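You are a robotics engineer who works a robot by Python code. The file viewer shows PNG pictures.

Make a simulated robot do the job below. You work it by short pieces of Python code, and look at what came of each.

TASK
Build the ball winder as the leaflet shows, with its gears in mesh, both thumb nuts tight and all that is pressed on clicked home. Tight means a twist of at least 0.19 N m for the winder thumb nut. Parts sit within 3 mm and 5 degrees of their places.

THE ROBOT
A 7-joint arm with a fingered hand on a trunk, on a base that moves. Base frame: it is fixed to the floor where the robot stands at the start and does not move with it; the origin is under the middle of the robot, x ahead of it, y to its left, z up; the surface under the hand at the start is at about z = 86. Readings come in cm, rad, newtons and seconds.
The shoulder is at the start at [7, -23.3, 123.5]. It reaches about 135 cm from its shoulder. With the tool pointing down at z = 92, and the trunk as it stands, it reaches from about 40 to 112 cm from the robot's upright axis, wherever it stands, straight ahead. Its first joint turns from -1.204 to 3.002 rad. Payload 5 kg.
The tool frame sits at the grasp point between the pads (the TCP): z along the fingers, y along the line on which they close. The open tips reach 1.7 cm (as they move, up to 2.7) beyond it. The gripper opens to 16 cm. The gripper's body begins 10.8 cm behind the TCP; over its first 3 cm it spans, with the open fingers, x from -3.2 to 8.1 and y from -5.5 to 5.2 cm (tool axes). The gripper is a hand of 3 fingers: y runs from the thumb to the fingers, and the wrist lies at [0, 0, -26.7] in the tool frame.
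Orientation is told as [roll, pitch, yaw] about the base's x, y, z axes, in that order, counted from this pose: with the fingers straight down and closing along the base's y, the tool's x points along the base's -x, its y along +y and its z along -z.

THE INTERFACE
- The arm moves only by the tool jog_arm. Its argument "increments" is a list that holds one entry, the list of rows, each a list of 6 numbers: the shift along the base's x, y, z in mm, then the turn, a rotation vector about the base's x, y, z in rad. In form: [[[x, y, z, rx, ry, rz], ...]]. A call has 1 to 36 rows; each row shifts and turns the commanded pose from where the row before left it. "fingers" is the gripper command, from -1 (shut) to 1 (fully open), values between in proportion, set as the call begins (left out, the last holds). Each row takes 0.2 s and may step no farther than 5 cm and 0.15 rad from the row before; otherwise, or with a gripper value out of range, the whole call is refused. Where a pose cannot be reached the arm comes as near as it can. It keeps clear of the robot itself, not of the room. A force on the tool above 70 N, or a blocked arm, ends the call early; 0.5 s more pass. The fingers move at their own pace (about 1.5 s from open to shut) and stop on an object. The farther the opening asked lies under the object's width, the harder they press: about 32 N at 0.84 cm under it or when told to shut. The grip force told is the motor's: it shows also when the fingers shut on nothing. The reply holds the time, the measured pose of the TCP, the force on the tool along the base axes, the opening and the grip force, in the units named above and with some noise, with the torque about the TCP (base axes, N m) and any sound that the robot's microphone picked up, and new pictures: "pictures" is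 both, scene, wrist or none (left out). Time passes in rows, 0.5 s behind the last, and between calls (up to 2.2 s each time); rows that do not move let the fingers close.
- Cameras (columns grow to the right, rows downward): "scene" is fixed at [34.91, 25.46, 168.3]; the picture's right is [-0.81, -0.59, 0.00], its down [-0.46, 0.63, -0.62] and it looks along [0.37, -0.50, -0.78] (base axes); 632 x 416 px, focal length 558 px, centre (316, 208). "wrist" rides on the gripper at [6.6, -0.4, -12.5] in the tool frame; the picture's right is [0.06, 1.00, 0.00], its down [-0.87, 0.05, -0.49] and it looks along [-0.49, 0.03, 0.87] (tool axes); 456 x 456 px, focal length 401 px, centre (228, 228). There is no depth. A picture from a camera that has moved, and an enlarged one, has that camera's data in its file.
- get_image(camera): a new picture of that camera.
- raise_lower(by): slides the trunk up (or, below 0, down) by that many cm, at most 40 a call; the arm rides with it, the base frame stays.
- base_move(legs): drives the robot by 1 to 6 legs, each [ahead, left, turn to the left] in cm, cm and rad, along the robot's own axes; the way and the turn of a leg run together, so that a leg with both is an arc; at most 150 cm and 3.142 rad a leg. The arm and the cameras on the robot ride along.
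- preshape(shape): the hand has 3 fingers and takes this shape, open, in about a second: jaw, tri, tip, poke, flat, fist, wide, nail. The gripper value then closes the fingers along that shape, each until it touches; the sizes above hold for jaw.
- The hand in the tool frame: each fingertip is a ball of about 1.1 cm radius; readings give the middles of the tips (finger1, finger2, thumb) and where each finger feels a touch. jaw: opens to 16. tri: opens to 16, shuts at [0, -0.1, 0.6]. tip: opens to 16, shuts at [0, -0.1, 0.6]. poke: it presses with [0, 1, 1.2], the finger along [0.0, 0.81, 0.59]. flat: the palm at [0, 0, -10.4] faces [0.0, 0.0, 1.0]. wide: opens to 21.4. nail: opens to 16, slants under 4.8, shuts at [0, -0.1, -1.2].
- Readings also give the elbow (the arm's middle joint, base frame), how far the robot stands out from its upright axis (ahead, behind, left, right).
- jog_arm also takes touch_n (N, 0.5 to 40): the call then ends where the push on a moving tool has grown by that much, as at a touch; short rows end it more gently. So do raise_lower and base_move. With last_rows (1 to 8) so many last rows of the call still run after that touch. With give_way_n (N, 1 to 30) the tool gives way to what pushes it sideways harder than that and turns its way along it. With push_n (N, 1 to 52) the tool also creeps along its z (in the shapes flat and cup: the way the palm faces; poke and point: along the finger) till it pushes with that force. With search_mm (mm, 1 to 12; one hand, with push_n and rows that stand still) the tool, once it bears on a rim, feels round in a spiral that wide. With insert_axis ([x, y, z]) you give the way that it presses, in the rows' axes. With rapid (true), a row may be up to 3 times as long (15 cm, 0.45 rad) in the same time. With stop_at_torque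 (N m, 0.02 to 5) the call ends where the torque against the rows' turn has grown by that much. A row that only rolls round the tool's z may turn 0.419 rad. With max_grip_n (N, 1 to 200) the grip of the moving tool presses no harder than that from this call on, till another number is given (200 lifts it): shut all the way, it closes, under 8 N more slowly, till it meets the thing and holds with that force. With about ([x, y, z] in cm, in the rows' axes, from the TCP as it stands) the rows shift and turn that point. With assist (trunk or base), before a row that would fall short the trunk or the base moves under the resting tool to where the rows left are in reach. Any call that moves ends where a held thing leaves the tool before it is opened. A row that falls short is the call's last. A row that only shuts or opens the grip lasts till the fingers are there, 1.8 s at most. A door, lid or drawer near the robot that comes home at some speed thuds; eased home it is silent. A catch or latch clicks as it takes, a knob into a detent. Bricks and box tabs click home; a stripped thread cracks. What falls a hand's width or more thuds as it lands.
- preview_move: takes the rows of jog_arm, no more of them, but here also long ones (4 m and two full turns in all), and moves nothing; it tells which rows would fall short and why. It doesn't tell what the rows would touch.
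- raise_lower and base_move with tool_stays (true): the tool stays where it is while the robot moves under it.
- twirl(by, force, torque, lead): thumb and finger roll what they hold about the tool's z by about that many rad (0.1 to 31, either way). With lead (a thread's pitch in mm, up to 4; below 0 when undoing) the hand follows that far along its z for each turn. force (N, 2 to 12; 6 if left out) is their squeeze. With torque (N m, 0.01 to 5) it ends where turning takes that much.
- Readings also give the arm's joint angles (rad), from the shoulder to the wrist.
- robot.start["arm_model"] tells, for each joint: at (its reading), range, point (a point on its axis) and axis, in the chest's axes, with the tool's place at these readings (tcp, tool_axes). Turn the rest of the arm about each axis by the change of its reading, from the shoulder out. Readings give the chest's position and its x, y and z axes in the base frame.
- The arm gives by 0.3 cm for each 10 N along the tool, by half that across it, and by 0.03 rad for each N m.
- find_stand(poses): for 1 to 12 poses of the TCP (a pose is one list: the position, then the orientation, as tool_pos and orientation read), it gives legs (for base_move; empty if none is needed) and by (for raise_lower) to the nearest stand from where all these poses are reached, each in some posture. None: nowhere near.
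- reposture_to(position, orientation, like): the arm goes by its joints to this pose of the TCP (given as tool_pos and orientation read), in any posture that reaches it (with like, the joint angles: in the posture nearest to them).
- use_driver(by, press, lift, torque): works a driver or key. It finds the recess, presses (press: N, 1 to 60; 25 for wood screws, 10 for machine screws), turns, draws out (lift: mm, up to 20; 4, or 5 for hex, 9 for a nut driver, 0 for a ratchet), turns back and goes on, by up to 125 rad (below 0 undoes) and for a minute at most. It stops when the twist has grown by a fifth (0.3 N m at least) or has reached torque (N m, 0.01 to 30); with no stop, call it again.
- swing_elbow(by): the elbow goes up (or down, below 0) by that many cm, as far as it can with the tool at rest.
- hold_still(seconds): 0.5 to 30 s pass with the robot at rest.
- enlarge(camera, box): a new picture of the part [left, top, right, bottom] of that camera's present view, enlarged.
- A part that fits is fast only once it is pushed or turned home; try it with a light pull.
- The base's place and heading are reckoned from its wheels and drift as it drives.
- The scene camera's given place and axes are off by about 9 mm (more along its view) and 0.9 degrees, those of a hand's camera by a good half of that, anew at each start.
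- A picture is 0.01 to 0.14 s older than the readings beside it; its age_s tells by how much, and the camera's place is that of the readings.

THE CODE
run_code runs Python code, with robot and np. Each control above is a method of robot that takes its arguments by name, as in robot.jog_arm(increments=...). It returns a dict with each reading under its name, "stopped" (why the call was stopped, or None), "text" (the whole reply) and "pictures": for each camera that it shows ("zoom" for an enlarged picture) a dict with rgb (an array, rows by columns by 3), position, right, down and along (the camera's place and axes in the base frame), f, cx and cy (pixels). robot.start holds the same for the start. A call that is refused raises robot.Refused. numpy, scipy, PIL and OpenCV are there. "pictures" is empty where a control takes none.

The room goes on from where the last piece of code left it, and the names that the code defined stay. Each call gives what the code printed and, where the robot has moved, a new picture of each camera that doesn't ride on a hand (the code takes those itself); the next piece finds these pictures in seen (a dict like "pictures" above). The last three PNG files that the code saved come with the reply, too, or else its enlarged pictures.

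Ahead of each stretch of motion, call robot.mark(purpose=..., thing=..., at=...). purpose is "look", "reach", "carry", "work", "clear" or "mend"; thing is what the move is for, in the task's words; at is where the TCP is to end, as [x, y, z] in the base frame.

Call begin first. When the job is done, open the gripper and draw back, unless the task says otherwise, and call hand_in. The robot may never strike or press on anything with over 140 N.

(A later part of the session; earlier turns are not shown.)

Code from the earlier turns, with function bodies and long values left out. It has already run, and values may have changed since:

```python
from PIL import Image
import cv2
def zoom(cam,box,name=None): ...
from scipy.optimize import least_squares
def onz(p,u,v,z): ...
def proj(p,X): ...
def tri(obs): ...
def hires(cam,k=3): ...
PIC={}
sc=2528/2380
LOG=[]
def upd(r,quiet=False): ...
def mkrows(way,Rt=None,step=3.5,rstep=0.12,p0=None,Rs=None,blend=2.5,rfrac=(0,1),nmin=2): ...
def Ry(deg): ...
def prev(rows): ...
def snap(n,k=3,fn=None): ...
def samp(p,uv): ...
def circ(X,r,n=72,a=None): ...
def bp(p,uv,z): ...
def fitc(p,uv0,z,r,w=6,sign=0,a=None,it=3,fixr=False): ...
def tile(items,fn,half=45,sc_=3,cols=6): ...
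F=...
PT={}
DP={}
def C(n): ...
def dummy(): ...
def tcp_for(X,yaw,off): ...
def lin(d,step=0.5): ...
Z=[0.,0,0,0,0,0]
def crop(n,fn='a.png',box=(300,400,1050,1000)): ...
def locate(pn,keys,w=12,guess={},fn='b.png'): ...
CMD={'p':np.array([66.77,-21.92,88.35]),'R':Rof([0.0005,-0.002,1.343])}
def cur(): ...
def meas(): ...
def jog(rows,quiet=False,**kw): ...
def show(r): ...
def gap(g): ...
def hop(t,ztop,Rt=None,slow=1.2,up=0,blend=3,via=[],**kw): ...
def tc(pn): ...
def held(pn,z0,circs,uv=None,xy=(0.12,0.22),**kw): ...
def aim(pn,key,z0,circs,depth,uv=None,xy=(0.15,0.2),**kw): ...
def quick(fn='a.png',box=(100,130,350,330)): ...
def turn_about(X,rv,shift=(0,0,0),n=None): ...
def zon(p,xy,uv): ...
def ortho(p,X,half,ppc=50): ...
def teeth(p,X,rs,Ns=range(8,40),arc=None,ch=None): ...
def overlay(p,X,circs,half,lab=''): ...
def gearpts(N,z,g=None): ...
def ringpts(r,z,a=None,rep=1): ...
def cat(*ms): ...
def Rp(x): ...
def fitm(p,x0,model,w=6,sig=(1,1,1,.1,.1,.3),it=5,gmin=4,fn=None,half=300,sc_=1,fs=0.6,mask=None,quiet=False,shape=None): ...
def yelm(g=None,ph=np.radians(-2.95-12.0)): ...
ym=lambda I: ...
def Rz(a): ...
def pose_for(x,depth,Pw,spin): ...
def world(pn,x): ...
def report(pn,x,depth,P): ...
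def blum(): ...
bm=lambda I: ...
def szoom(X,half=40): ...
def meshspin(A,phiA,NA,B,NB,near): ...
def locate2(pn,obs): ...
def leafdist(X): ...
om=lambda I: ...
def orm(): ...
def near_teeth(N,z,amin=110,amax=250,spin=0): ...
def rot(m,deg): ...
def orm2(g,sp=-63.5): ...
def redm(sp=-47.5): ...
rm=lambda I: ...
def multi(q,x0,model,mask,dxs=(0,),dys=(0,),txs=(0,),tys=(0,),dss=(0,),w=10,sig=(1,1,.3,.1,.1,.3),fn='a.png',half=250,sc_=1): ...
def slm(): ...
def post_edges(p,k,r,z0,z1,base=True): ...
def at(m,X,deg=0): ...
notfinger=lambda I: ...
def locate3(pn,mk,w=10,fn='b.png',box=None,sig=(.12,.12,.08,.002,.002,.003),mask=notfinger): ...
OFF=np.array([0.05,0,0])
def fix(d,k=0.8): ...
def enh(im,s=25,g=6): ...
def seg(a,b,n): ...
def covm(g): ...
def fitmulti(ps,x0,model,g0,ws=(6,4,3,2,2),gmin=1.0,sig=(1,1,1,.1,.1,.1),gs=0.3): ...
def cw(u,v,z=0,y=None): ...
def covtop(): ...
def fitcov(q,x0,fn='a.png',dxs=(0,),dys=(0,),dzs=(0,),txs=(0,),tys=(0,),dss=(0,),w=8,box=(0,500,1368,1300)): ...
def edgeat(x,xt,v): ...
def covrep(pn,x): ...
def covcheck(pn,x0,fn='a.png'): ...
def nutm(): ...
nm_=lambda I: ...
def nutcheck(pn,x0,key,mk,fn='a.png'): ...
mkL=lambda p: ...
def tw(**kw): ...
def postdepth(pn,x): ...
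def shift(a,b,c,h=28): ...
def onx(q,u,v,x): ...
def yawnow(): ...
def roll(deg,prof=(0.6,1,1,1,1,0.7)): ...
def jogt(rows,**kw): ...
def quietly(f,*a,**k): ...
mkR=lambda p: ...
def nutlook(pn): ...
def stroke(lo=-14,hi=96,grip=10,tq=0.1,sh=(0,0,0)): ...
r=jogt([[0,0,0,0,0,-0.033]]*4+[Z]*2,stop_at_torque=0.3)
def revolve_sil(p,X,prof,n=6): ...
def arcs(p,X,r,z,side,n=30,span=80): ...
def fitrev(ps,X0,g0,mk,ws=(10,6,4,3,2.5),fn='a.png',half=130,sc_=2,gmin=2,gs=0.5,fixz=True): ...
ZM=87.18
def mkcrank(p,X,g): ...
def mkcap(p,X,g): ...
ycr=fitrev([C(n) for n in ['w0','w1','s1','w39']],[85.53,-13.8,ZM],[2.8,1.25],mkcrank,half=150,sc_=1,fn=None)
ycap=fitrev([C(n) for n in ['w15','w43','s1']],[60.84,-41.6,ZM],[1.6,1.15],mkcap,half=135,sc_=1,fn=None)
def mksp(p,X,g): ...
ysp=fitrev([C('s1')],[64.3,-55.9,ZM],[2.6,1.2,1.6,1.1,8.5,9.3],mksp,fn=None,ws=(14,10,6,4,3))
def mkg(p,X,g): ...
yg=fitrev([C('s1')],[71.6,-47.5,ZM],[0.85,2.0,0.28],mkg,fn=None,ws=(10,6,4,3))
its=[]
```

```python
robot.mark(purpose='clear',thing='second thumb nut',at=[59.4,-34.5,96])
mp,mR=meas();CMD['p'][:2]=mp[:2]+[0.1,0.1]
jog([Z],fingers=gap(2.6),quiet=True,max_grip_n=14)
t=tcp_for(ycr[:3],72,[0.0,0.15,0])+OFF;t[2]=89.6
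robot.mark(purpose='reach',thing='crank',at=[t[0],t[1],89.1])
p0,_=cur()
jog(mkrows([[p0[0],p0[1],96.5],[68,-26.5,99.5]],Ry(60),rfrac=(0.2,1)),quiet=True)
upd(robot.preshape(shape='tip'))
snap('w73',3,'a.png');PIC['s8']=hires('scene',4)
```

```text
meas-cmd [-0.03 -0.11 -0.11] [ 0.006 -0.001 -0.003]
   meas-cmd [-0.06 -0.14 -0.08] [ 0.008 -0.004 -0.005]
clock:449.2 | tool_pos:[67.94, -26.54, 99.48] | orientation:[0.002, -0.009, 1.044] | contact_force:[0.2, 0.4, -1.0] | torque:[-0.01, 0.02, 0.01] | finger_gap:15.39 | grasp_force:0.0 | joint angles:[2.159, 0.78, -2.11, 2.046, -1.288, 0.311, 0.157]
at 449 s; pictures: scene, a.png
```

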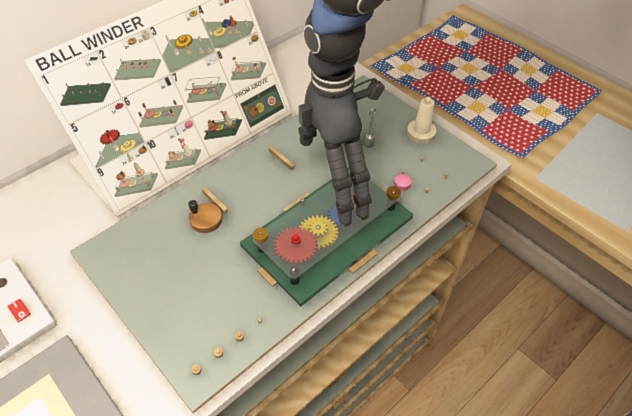

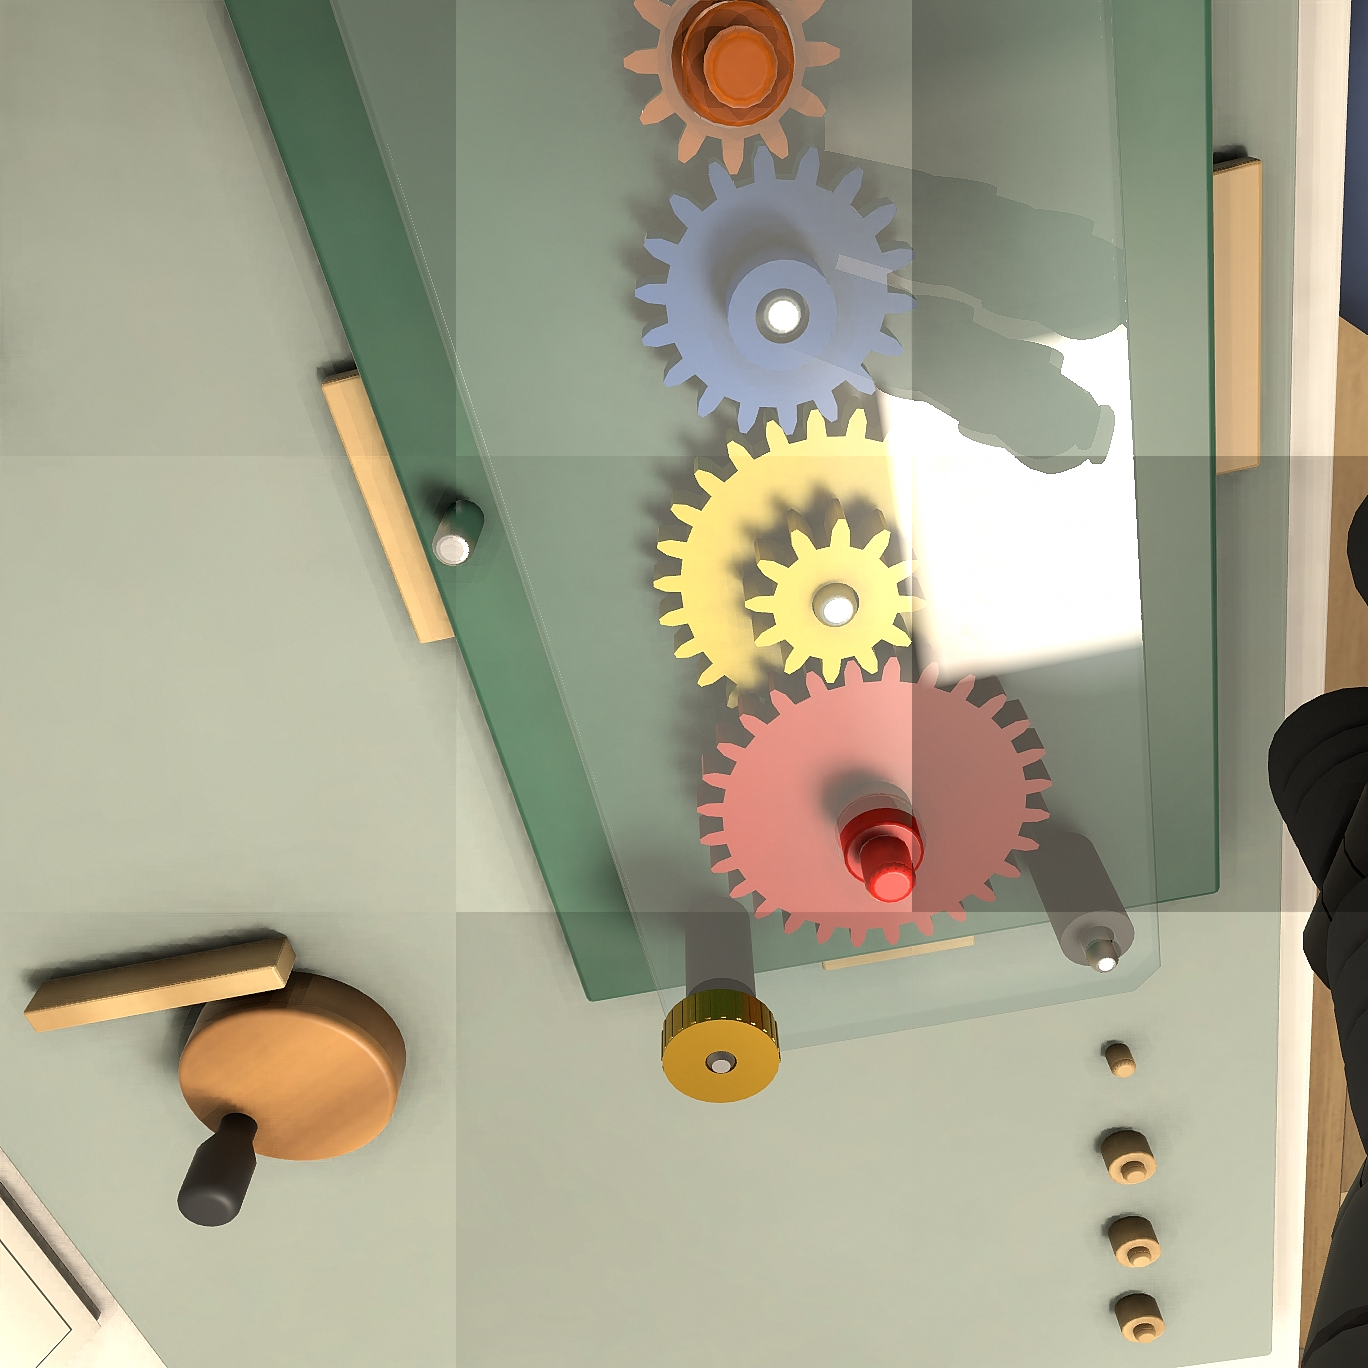

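```python
print(PT)
print(t, CMD)
dummy()
```

```text
{'ax1': array([ 67.613, -16.965,  91.209]), 'ax2': array([ 66.48 , -21.891,  91.218]), 'ax3': array([ 65.243, -27.318,  91.208]), 'ax4': array([ 64.393, -31.051,  91.21 ]), 'blue': array([84.873, -0.104, 89.37 ]), 'gpin': array([ 72.676, -25.819,  90.196]), 'matBL': array([100.306,   4.723,  87.104]), 'matFL': array([64.295, 12.973, 87.111]), 'nut1': array([ 75.711, -34.626,  88.429]), 'nut2': array([84.846, -6.032, 88.426]), 'pBL': array([ 72.635, -14.023,  93.235]), 'pBR': array([ 67.457, -36.417,  92.23 ]), 'pFL': array([ 64.428, -12.128,  92.222]), 'sl1': array([ 77.026, -25.942,  90.034]), 'sl2': array([89.773, -1.857, 90.029]), 'spacer': array([ 71.286, -42.774,  88.575]), 'w1': array([65.98 ,  0.352, 88.405]), 'w2': array([66.876,  4.262, 88.405]), 'w3': array([67.779,  8.167, 88.406]), 'yel': array([76.679, -6.937, 89.085]), 'pFR': array([ 59.297, -34.55 ,  93.24 ]), 'or': array([93.662, -7.571, 91.339]), 'red': array([ 84.31 , -25.78 ,  90.299]), 'sl3': array([ 82.5 , -62.35,  90.03]), 'sl4': array([ 78.098, -62.818,  90.03 ])}
[ 85.752 -13.84   89.6  ] {'p': array([ 68. , -26.5,  99.5]), 'R': array([[-0.5  , -0.866,  0.   ],
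       [-0.866,  0.5  ,  0.   ],
       [ 0.   ,  0.   , -1.   ]])}
at 449 s; pictures: d.png
```

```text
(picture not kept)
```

```python
Image.fromarray(PIC['w73']['rgb']).save('a.png'); Image.fromarray(PIC['s8']['rgb']).save('b.png'); print(PIC['s8']['rgb'].shape, list(PIC))
```

```text
(1664, 2528, 3) ['w0', 's0', 'w1', 's1', 'w2', 's2', 'w3', 'w4', 'w5', 'w6', 'w7', 'w8', 'w9', 'w10', 'w11', 'w12', 'w13', 'w14', 'w15', 'w16', 'w17', 'w18', 'w19', 'w20', 'w21', 'w22', 'w23', 'w24', 'w25', 'w26', 'w27', 'w28', 'w29', 'w30', 'w31', 'w32', 's3', 'w33', 'w34', 'w35', 'w36', 'w37', 'w38', 'w39', 'w40', 'w41', 's4', 'w42', 'w43', 'w44', 'w45', 's5', 'w46', 'w47', 'w48', 'w49', 'w50', 'w51', 'w52', 'w53', 'w54', 'w55', 'w56', 'w57', 'w58', 'w59', 'w60', 's6', 'w61', 'w62', 'w63', 'w64', 'w65', 'w66', 'w67', 'w68', 'w69', 'w70', 'w71', 'w72', 's7', 'w73', 's8']
at 449 s; pictures: a.png
```

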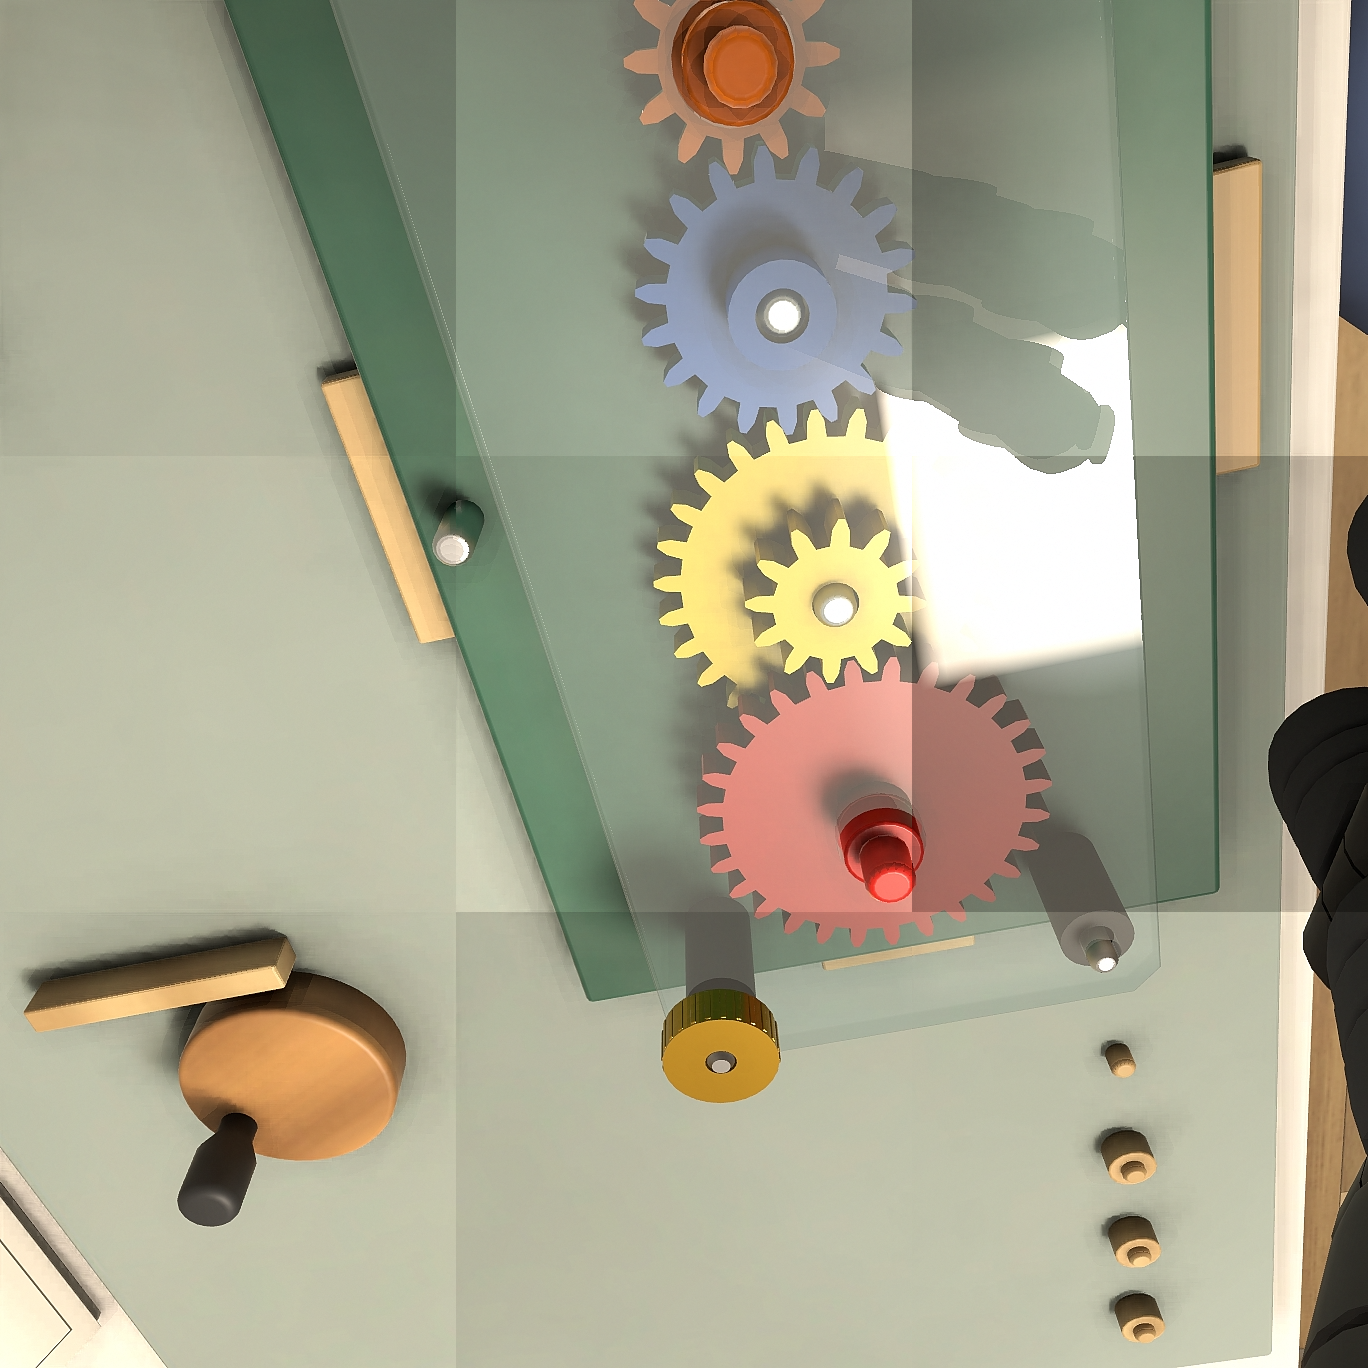

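```python
p=C('w73');print(PIC['w73']['r']['tool_pos'],DP.get('w73'))
G={'ax3':((783,315),0.25),'ax2':((837,609),0.25),'gpin':((452,548),0.38),'pBL':((721,1066),0.22),'pFL':((1105,964),0.22)}
items=[];OB={}
for k,(uv,r) in G.items():
    rr=F[k][1] if k in F else r
    X,rr,e,c=fitc(p,uv,PT[k][2],rr,w=5,sign=F[k][2] if k in F else 0)
    print(k,F.get(k),X,rr,e,c,(X-PT[k]).round(3));OB[k]=c
    items.append((p,c,[proj(p,circ(X,rr,24))],k))
for k,uv,z,r in [('rp',(892,884),93.17,0.35),('op',(741,70),93.17,0.4)]:
    X,rr,e,c=fitc(p,uv,z,r,w=5);print(k,X,rr,e,c);items.append((p,c,[proj(p,circ(X,rr,24))],k));OB[k]=c
for k in ['w1','w2','w3','matFL']: 
    print(k,proj(p,PT[k]));items.append((p,proj(p,PT[k]),[proj(p,circ(PT[k],0.3,24))],k))
tile(items,'a.png',half=60,sc_=2,cols=6)
print([ (k,v) for k,v in DP.items()][-12:])
```

```text
[67.94, -26.54, 99.48] None
ax3 (91.4, 0.26, -1) [ 65.238 -27.068  91.208] 0.26270407850187444 0.4400529142412526 [783.98  316.887] [-0.005  0.251  0.   ]
ax2 (91.4, 0.26, -1) [ 66.481 -21.632  91.218] 0.2720991653909383 0.2767409370164939 [838.907 610.78 ] [0.001 0.259 0.   ]
gpin (90.4, 0.26, -1) [ 72.736 -25.596  90.196] 0.30751078690086736 0.23856503292259998 [452.618 549.688] [0.06  0.223 0.   ]
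pBL (93.1, 0.2, 0) [ 72.72  -13.688  93.235] 0.1975495586043696 0.023221910043410947 [ 721.191 1066.474] [0.085 0.335 0.   ]
pFL (92.1, 0.18, -1) [ 64.443 -11.796  92.222] 0.1791346275102525 0.27734048414524703 [1106.679  964.144] [0.015 0.332 0.   ]
rp [ 67.664 -16.585  93.17 ] 0.3760961613888015 0.4569202320847483 [892.797 887.488]
op [ 64.36  -30.801  93.17 ] 0.44582161933974257 0.632927360441881 [745.036  70.474]
w1 [1131.029 1173.054]
w2 [1136.979 1258.103]
w3 [1142.098 1334.665]
matFL [1266.018 1346.123]
[('w40', array([ 0.002,  0.001,  0.   ,  0.031,  0.002, -0.009])), ('w43', array([-0.003, -0.008,  0.   , -0.077, -0.003, -0.234])), ('w45', array([-0.001,  0.   ,  0.   ,  0.05 , -0.026,  0.01 ])), ('w41', array([-0.   ,  0.   ,  0.   , -0.01 , -0.015, -0.005])), ('w51', array([-0.005, -0.   , -0.001, -0.053, -0.181,  0.007])), ('w52', array([-0.004, -0.   , -0.002, -0.022, -0.013, -0.017])), ('w53', array([-0.002, -0.001, -0.003,  0.095, -0.018, -0.1  ])), ('w54', array([-0.006,  0.   , -0.001, -0.068, -0.018,  0.037])), ('w58', array([ 0.002,  0.002, -0.   ,  0.024, -0.06 , -0.007])), ('w59', array([ 0.001,  0.001, -0.001, -0.096,  0.03 , -0.035])), ('w60', array([ 0.   ,  0.   ,  0.029, -0.13 ,  0.163, -0.058])), ('w68', array([ 0.   , -0.009,  0.003, -0.055,  0.048, -0.112]))]
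at 449 s; pictures: a.png
```

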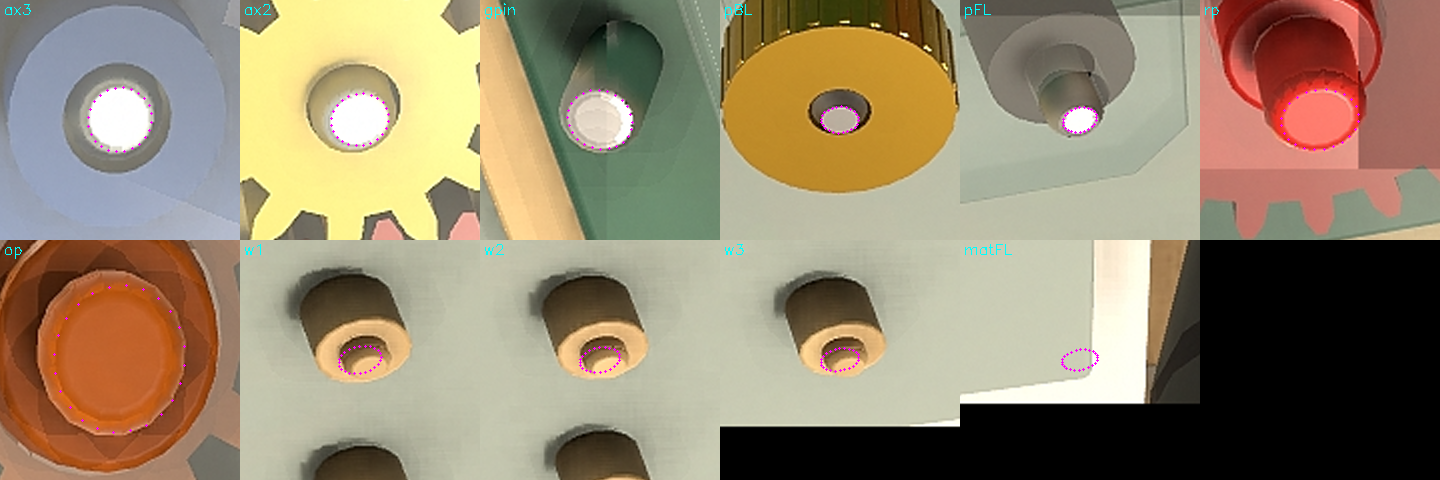

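```python
for n in ['s5','s6','s7','s8']: print(n,PIC[n]['rgb'].shape,PIC[n].get('r',{}).get('clock') if isinstance(PIC[n].get('r',None),dict) else None)
s8=C('s8');s6=C('s6')
uv=proj(s8,np.array([[66,-24.,90]]))[0];print(uv)
b=(int(uv[0]-500),int(uv[1]-350),int(uv[0]+500),int(uv[1]+350))
Image.fromarray(np.vstack([PIC[n]['rgb'][b[1]:b[3],b[0]:b[2]] for n in ['s6','s8']])).save('a.png');print(b)
```

```text
s5 (1664, 2528, 3) None
s6 (1664, 2528, 3) None
s7 (1664, 2528, 3) None
s8 (1664, 2528, 3) None
[1312.728  894.291]
(812, 544, 1812, 1244)
at 449 s; pictures: a.png
```

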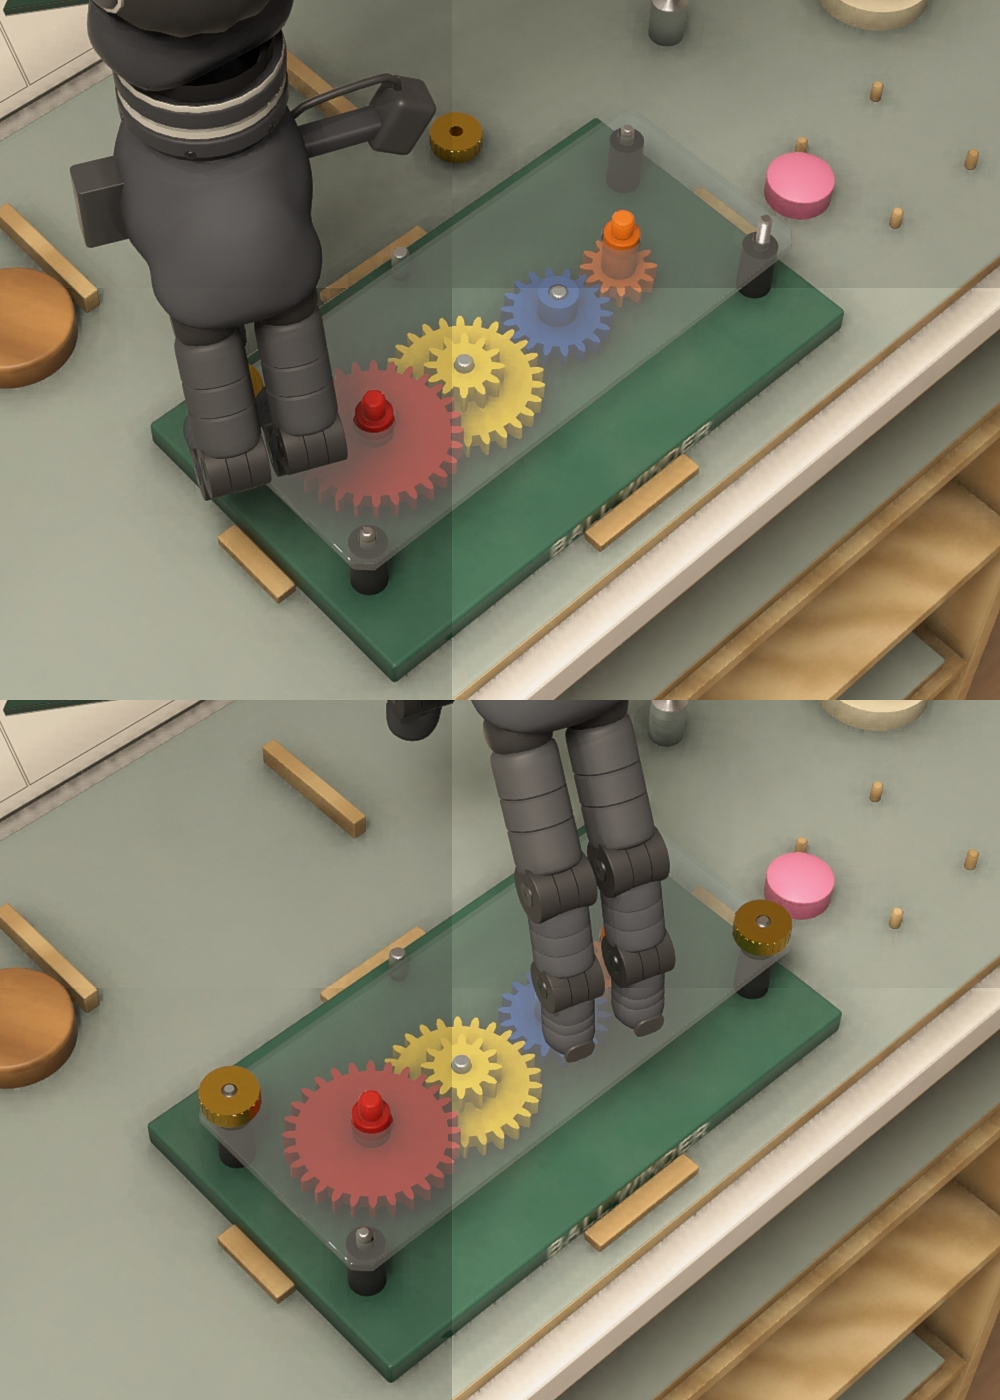

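```python
def pm(a,b_,uv,h=22):
    A=cv2.cvtColor(a,cv2.COLOR_RGB2GRAY).astype(np.float32);B=cv2.cvtColor(b_,cv2.COLOR_RGB2GRAY).astype(np.float32)
    u,v=int(uv[0]),int(uv[1]);T=A[v-h:v+h,u-h:u+h];S=B[v-h-8:v+h+8,u-h-8:u+h+8]
    k=8;T=cv2.resize(T,None,fx=k,fy=k,interpolation=cv2.INTER_CUBIC);S=cv2.resize(S,None,fx=k,fy=k,interpolation=cv2.INTER_CUBIC)
    m=cv2.matchTemplate(S,T,cv2.TM_CCOEFF_NORMED);_,mx,_,l=cv2.minMaxLoc(m);return np.array(l)/k-8,mx
rows_=[]
for nm,uv,z in [('cornerBL',(153,430),88.5),('cornerFL',(395,670),88.5),('cornerFR',(842,315),88.5),('ax2',(464,363),91.2),('pFL',(367,535),92.2),('red',(374,400),93.1),('text',(565,540),88),('strip',(690,462),87.7),('cap',(800,180),88.3),('peg',(876,90),88)]:
    uv=np.array(uv)+b[:2];d,mx=pm(PIC['s6']['rgb'],PIC['s8']['rgb'],uv,h=14 if nm in('text','cornerBL','cornerFL','cornerFR') else 20)
    X=onz(s8,*uv,z);Y=onz(s8,*(uv+d),z);print(nm,d,round(mx,3),X.round(1),(Y-X).round(3))
    if nm in('cornerBL','cornerFL','cornerFR','ax2','pFL','text'):rows_.append((X,Y-X))
c0=np.array([66,-24.,0])
A=np.vstack([[[1,0,-(X-c0)[1]],[0,1,(X-c0)[0]]] for X,d in rows_]);B=np.concatenate([d[:2] for X,d in rows_]);sol=np.linalg.lstsq(A,B,rcond=None)[0];print(sol)
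dummy()
```

```text
cornerBL [-2.875  0.   ] 0.998 [ 76.4 -12.8  88.5] [0.101 0.071 0.   ]
cornerFL [-3.875  0.625] 0.991 [61.2 -9.4 88.5] [0.11  0.111 0.   ]
cornerFR [-2.375  1.25 ] 0.997 [ 55.2 -35.4  88.5] [0.053 0.124 0.   ]
ax2 [-2.75  0.75] 0.939 [ 66.4 -21.8  91.2] [0.073 0.1   0.   ]
pFL [-3.625  0.75 ] 0.915 [ 64.3 -12.   92.2] [0.097 0.11  0.   ]
red [-2.875  0.375] 0.909 [ 67.6 -17.   93.1] [0.085 0.083 0.   ]
text [-3.125  0.75 ] 0.965 [ 59.1 -18.6  88. ] [0.087 0.106 0.   ]
strip [-2.    0.75] 0.935 [ 56.9 -25.2  87.7] [ 0.05   0.083 -0.   ]
cap [-0.25   0.125] 0.985 [ 60.7 -41.5  88.3] [0.006 0.014 0.   ]
peg [-0.25   0.125] 0.986 [ 60.7 -49.   88. ] [0.006 0.015 0.   ]
[ 0.074  0.099 -0.002]
at 449 s; pictures: d.png
```

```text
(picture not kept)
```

```python
PT0={k:v.copy() for k,v in PT.items()}
for k in ['ax1','ax2','ax3','ax4','gpin','pBL','pBR','pFL','pFR']:
    d=PT[k]-c0;PT[k]=PT[k]+[0.068+0.002*d[1],0.087-0.002*d[0],0]
print({k:PT[k].round(2) for k in ['ax1','ax4','gpin']})
robot.mark(purpose='reach',thing='crank',at=[85.75,-13.84,89.1])
rows=mkrows([[t[0]-1.0,t[1]-0.7,99.0],[t[0],t[1],95.5],[t[0],t[1],91.2]],Ry(72),blend=4,rfrac=(0.05,0.7))
print(len(rows));prev(rows)
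r=jog(rows,fingers=gap(6.8))
snap('w74',3,'a.png')
```

```text
{'ax1': array([ 67.7 , -16.88,  91.21]), 'ax4': array([ 64.45, -30.96,  91.21]), 'gpin': array([ 72.74, -25.74,  90.2 ])}
11
every row is in reach
fingertips at the last pose, as now bent (base frame): [[76.8, -12.5, 90.5], [77.7, -9.6, 90.5], [94.5, -16.8, 90.5]]
clock:452.0 | tool_pos:[85.98, -13.76, 91.0] | orientation:[-0.002, -0.008, 1.248] | contact_force:[0.3, 0.0, -0.4] | torque:[-0.02, -0.01, -0.06] | finger_gap:6.72 | grasp_force:0.0 | joint angles:[1.946, 0.417, -2.131, 1.552, -1.169, 0.344, -0.138]
   meas-cmd [ 0.23  0.08 -0.2 ] [ 0.007 -0.004 -0.009]
at 452 s; pictures: scene, a.png
```

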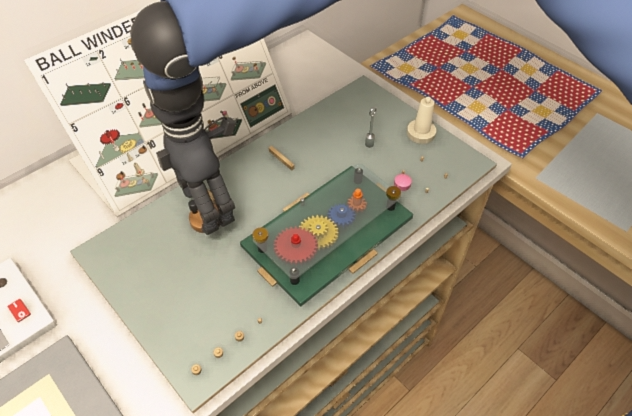

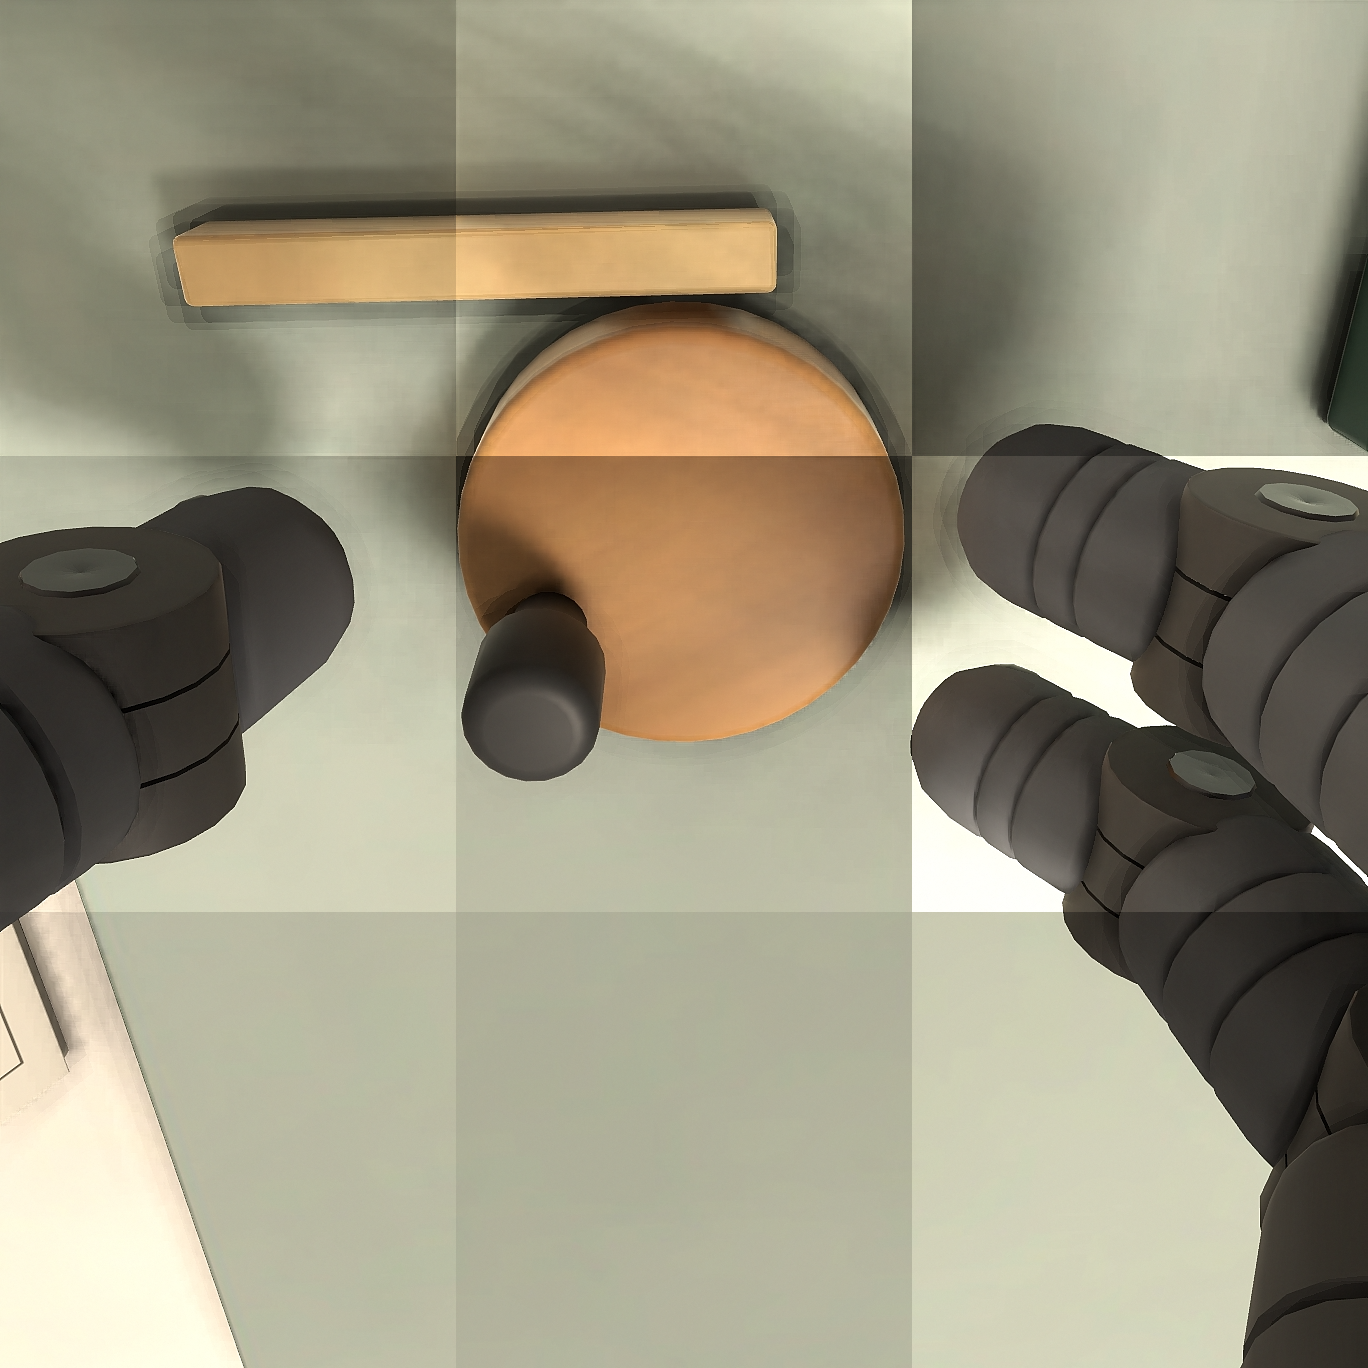

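```python
q=tc('w74');print(ycr)
z0=ZM-(91.0-0.03)
X0=onz(q,680,520,z0+1.5);X0[2]=z0
y=fitrev([q],X0,ycr[3:5],mkcrank,ws=(14,8,5,3),fn='a.png',half=300,sc_=1,gs=0.03)
y2=fitrev([C('w74')],ycr[:3]+[0.0,0,0],ycr[3:5],mkcrank,ws=(14,8,5,3),fn=None,gs=0.03)
print(LOG[-1]['text'])
```

```text
[ 85.56  -13.794  87.18    2.898   1.47 ]
[-0.279  0.328 -3.79 ] [2.901 1.737] inl 41 / 61
[ 85.469 -13.688  87.18 ] [2.914 1.433] inl 58 / 69
clock: 452.0
tool_pos: [85.98, -13.76, 91.0]
orientation: [-0.002, -0.008, 1.248]
contact_force: [0.3, 0.0, -0.4]
torque: [-0.02, -0.01, -0.06]
finger_gap: 6.72
grasp_force: 0.0
shape: tip
fingertips: [[1.51, 4.38, 0.64], [-1.53, 4.34, 0.61], [-0.03, -4.54, 0.46]]
joint angles: [1.946, 0.417, -2.131, 1.552, -1.169, 0.344, -0.138]
elbow: [56.74, -43.11, 141.14]
joints allow a turn about the tool's z of: [3.142, -2.967]
trunk travel left (down, up): [-62.7, 31.3]
robot x, y, heading: [-0.16, -0.33, 0.001]
stands out: [94.9, 28.0, 28.0, 53.5]
chest position: [0.52, -0.41, 123.66]
chest axes: [[1.0, 0.0002, -0.0053], [-0.0001, 1.0, 0.0031], [0.0053, -0.0031, 1.0]]
at 452 s; pictures: a.png
```

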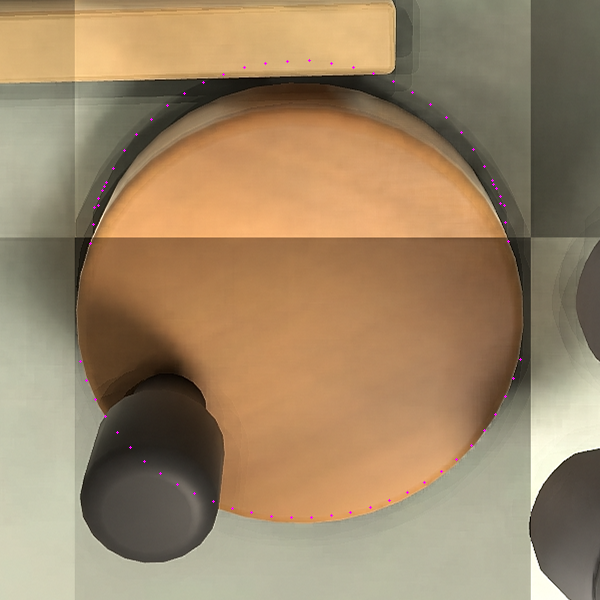

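```python
def totc(pn,X):
    p=C(pn);q=tc(pn);Mw=np.stack([p['right'],p['down'],p['along']],1);Mt=np.stack([q['right'],q['down'],q['along']],1)
    return q['position']+Mt@Mw.T@(X-p['position'])
x0=totc('w74',y2[:3]);print(x0)
y=fitrev([q],x0,[2.91,1.45],mkcrank,ws=(5,3,2.5),fn='a.png',half=300,sc_=1,gs=0.05)
```

```text
[ 0.018  0.349 -3.84 ]
[ 0.024  0.349 -3.84 ] [2.916 1.418] inl 62 / 69
at 452 s; pictures: a.png
```

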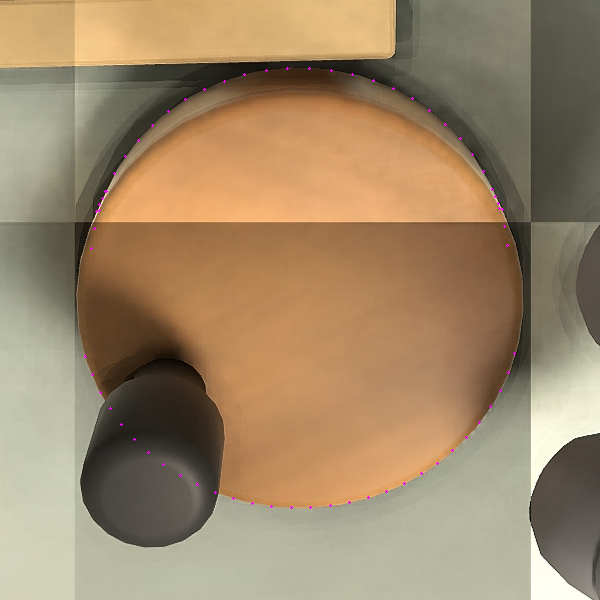

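```python
rows=[[-0.9,0.3,-6,0,0,0],[-0.9,0.3,-5,0,0,0]]+lin([0,0,-1.2],0.2)
r=jog(rows,touch_n=2.5)
print(r['stopped'])
r=jog([Z]*6,fingers=-1,max_grip_n=14)
print(r['text'])
snap('w75',3,'a.png')
```

```text
clock:454.2 | tool_pos:[85.65, -13.77, 89.07] | orientation:[0.0, -0.008, 1.248] | contact_force:[1.0, -1.2, 0.4] | torque:[-0.01, 0.04, -0.02] | finger_gap:6.72 | grasp_force:0.0 | joint angles:[1.934, 0.415, -2.147, 1.559, -1.143, 0.332, -0.126]
   >> ['touch: [[2.07, 4.37, 1.93], -, -]', "stopped in row 8: the force on the tool changed by as much as was asked; the commanded pose now lies on the row's line, as far along as the tool got"]
   meas-cmd [0.08 0.01 0.  ] [ 0.008 -0.003 -0.009]
stopped in row 8: the force on the tool changed by as much as was asked; the commanded pose now lies on the row's line, as far along as the tool got
clock:456.1 | tool_pos:[85.65, -13.78, 89.05] | orientation:[0.0, -0.008, 1.246] | contact_force:[-1.2, 0.8, 0.8] | torque:[-0.02, 0.02, 0.03] | finger_gap:4.99 | grasp_force:13.9 | joint angles:[1.934, 0.415, -2.147, 1.559, -1.143, 0.332, -0.126]
   >> ['mean force: [-0.27, 0.06, 0.69]', 'touch: [[1.26, 2.79, 0.7], [-1.12, 2.95, 0.59], [0.13, -2.71, 0.6]]']
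   meas-cmd [ 0.08  0.   -0.02] [ 0.008 -0.003 -0.011]
clock: 456.1
tool_pos: [85.65, -13.78, 89.05]
orientation: [0.0, -0.008, 1.246]
contact_force: [-1.2, 0.8, 0.8]
mean force: [-0.27, 0.06, 0.69]
torque: [-0.02, 0.02, 0.03]
finger_gap: 4.99
grasp_force: 13.9
shape: tip
fingertips: [[1.46, 3.44, 0.66], [-1.48, 3.57, 0.62], [-0.04, -3.59, 0.56]]
touch: [[1.26, 2.79, 0.7], [-1.12, 2.95, 0.59], [0.13, -2.71, 0.6]]
joint angles: [1.934, 0.415, -2.147, 1.559, -1.143, 0.332, -0.126]
elbow: [56.77, -42.96, 140.51]
joints allow a turn about the tool's z of: [3.142, -2.967]
trunk travel left (down, up): [-62.5, 31.5]
robot x, y, heading: [-0.16, -0.33, 0.001]
stands out: [94.2, 28.0, 28.0, 53.4]
chest position: [0.7, -0.34, 123.36]
chest axes: [[1.0, 0.0, -0.0053], [0.0, 1.0, 0.0031], [0.0053, -0.0031, 1.0]]
at 456 s; pictures: scene, a.png
```

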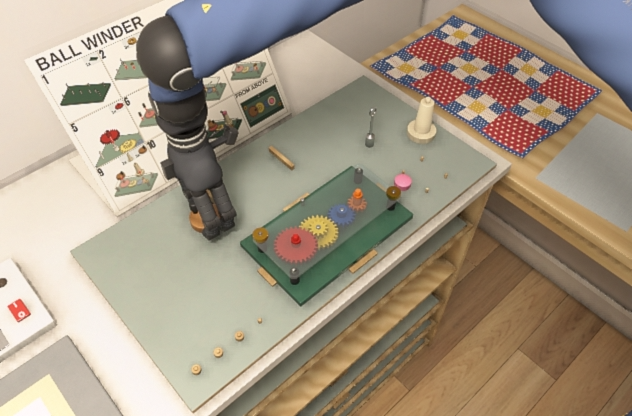

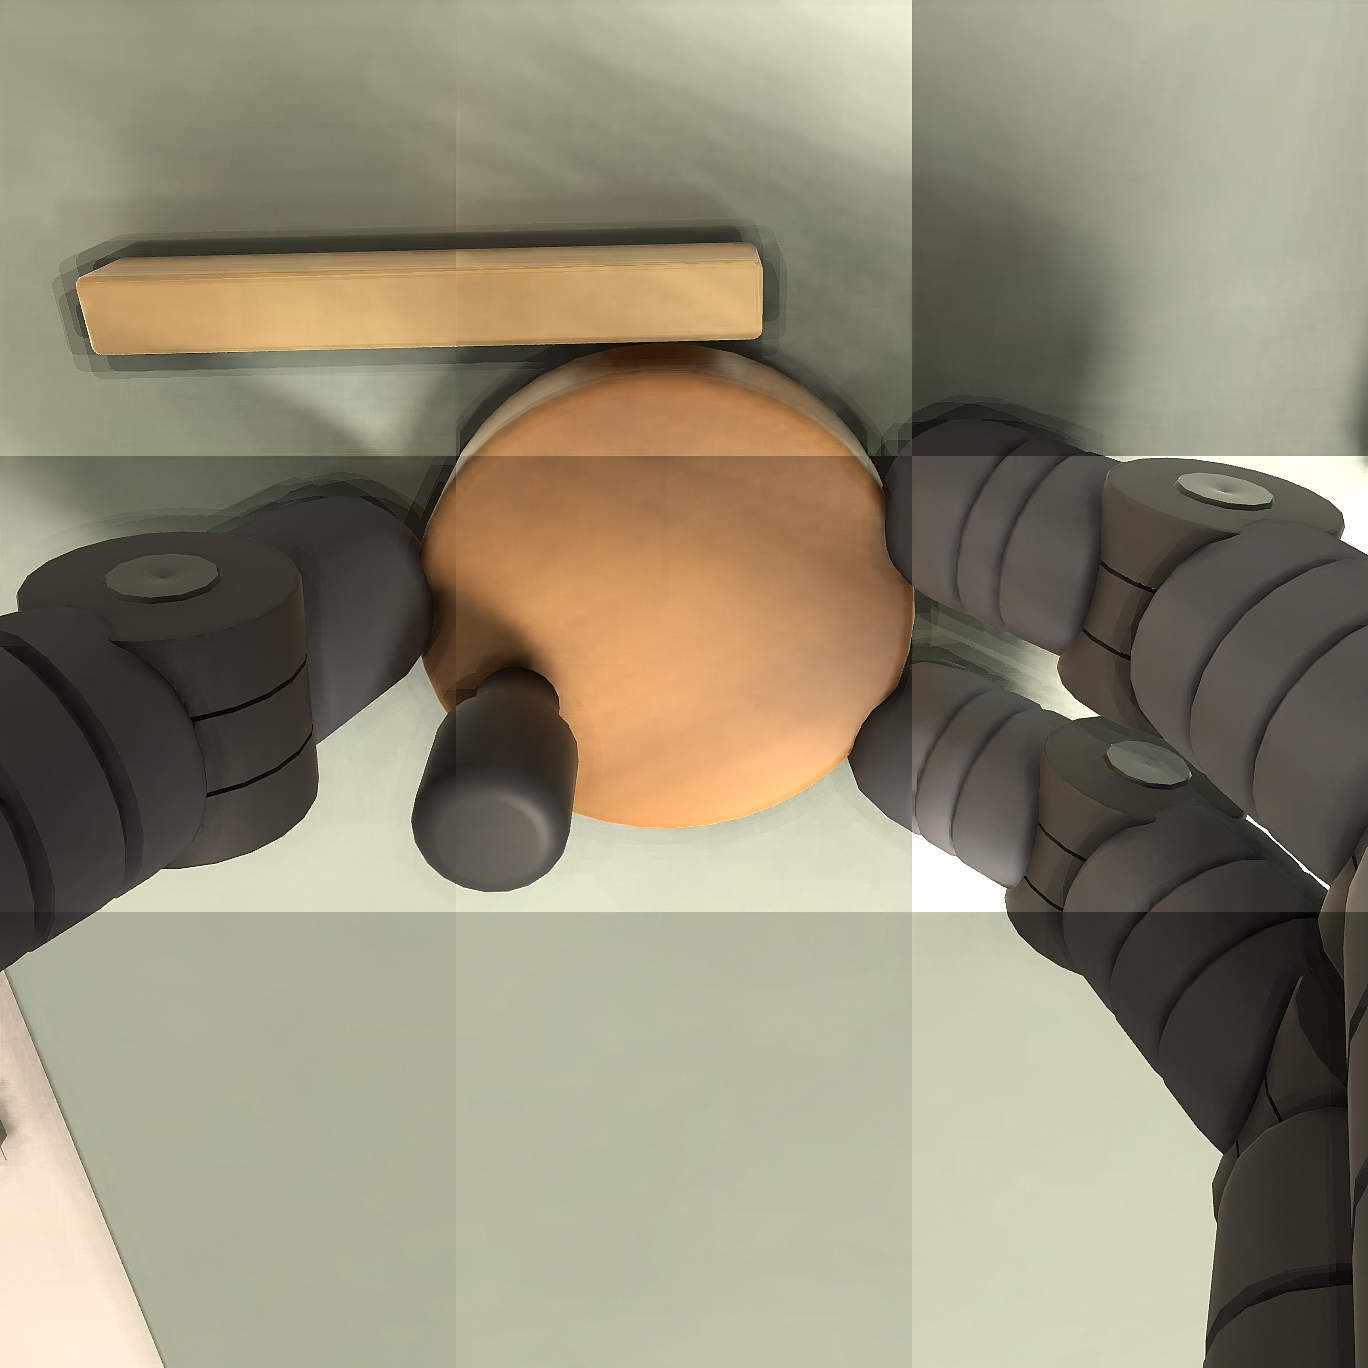

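```python
q=tc('w75')
ycq=fitrev([q],[0.05,0.15,ZM-89.05-0.02],[2.916,1.42],mkcrank,ws=(8,5,3,2.5),fn=None,gs=0.05)
RP=PT['ax1'].copy();RP[2]=93.17
off=Rz(np.radians(72))@ycq[:3]
tt=RP+[0,0,0.7]-off+[0.10,0.07,0.03];print(tt)
robot.mark(purpose='carry',thing='crank',at=[float(tt[0]),float(tt[1]),94.0])
rows=hop(tt,97.8,slow=0.8,up=0.8,blend=3.5);print(len(rows))
r=jog(rows)
snap('w76',3,'a.png')
```

```text
[ 0.096  0.15  -1.89 ] [2.912 1.462] inl 56 / 66
[ 67.908 -16.949  95.79 ]
13
clock:459.1 | tool_pos:[67.86, -17.01, 95.97] | orientation:[0.007, -0.009, 1.253] | contact_force:[0.3, 0.4, 0.2] | torque:[0.0, 0.0, 0.0] | finger_gap:4.99 | grasp_force:14.5 | joint angles:[2.079, 0.63, -2.077, 2.044, -1.211, 0.276, 0.108]
   >> ['touch: [[1.21, 2.74, 0.61], [-1.15, 2.89, 0.64], [0.13, -2.7, 0.46]]']
   meas-cmd [-0.05 -0.06  0.18] [ 0.011  0.004 -0.004]
at 459 s; pictures: scene, a.png
```

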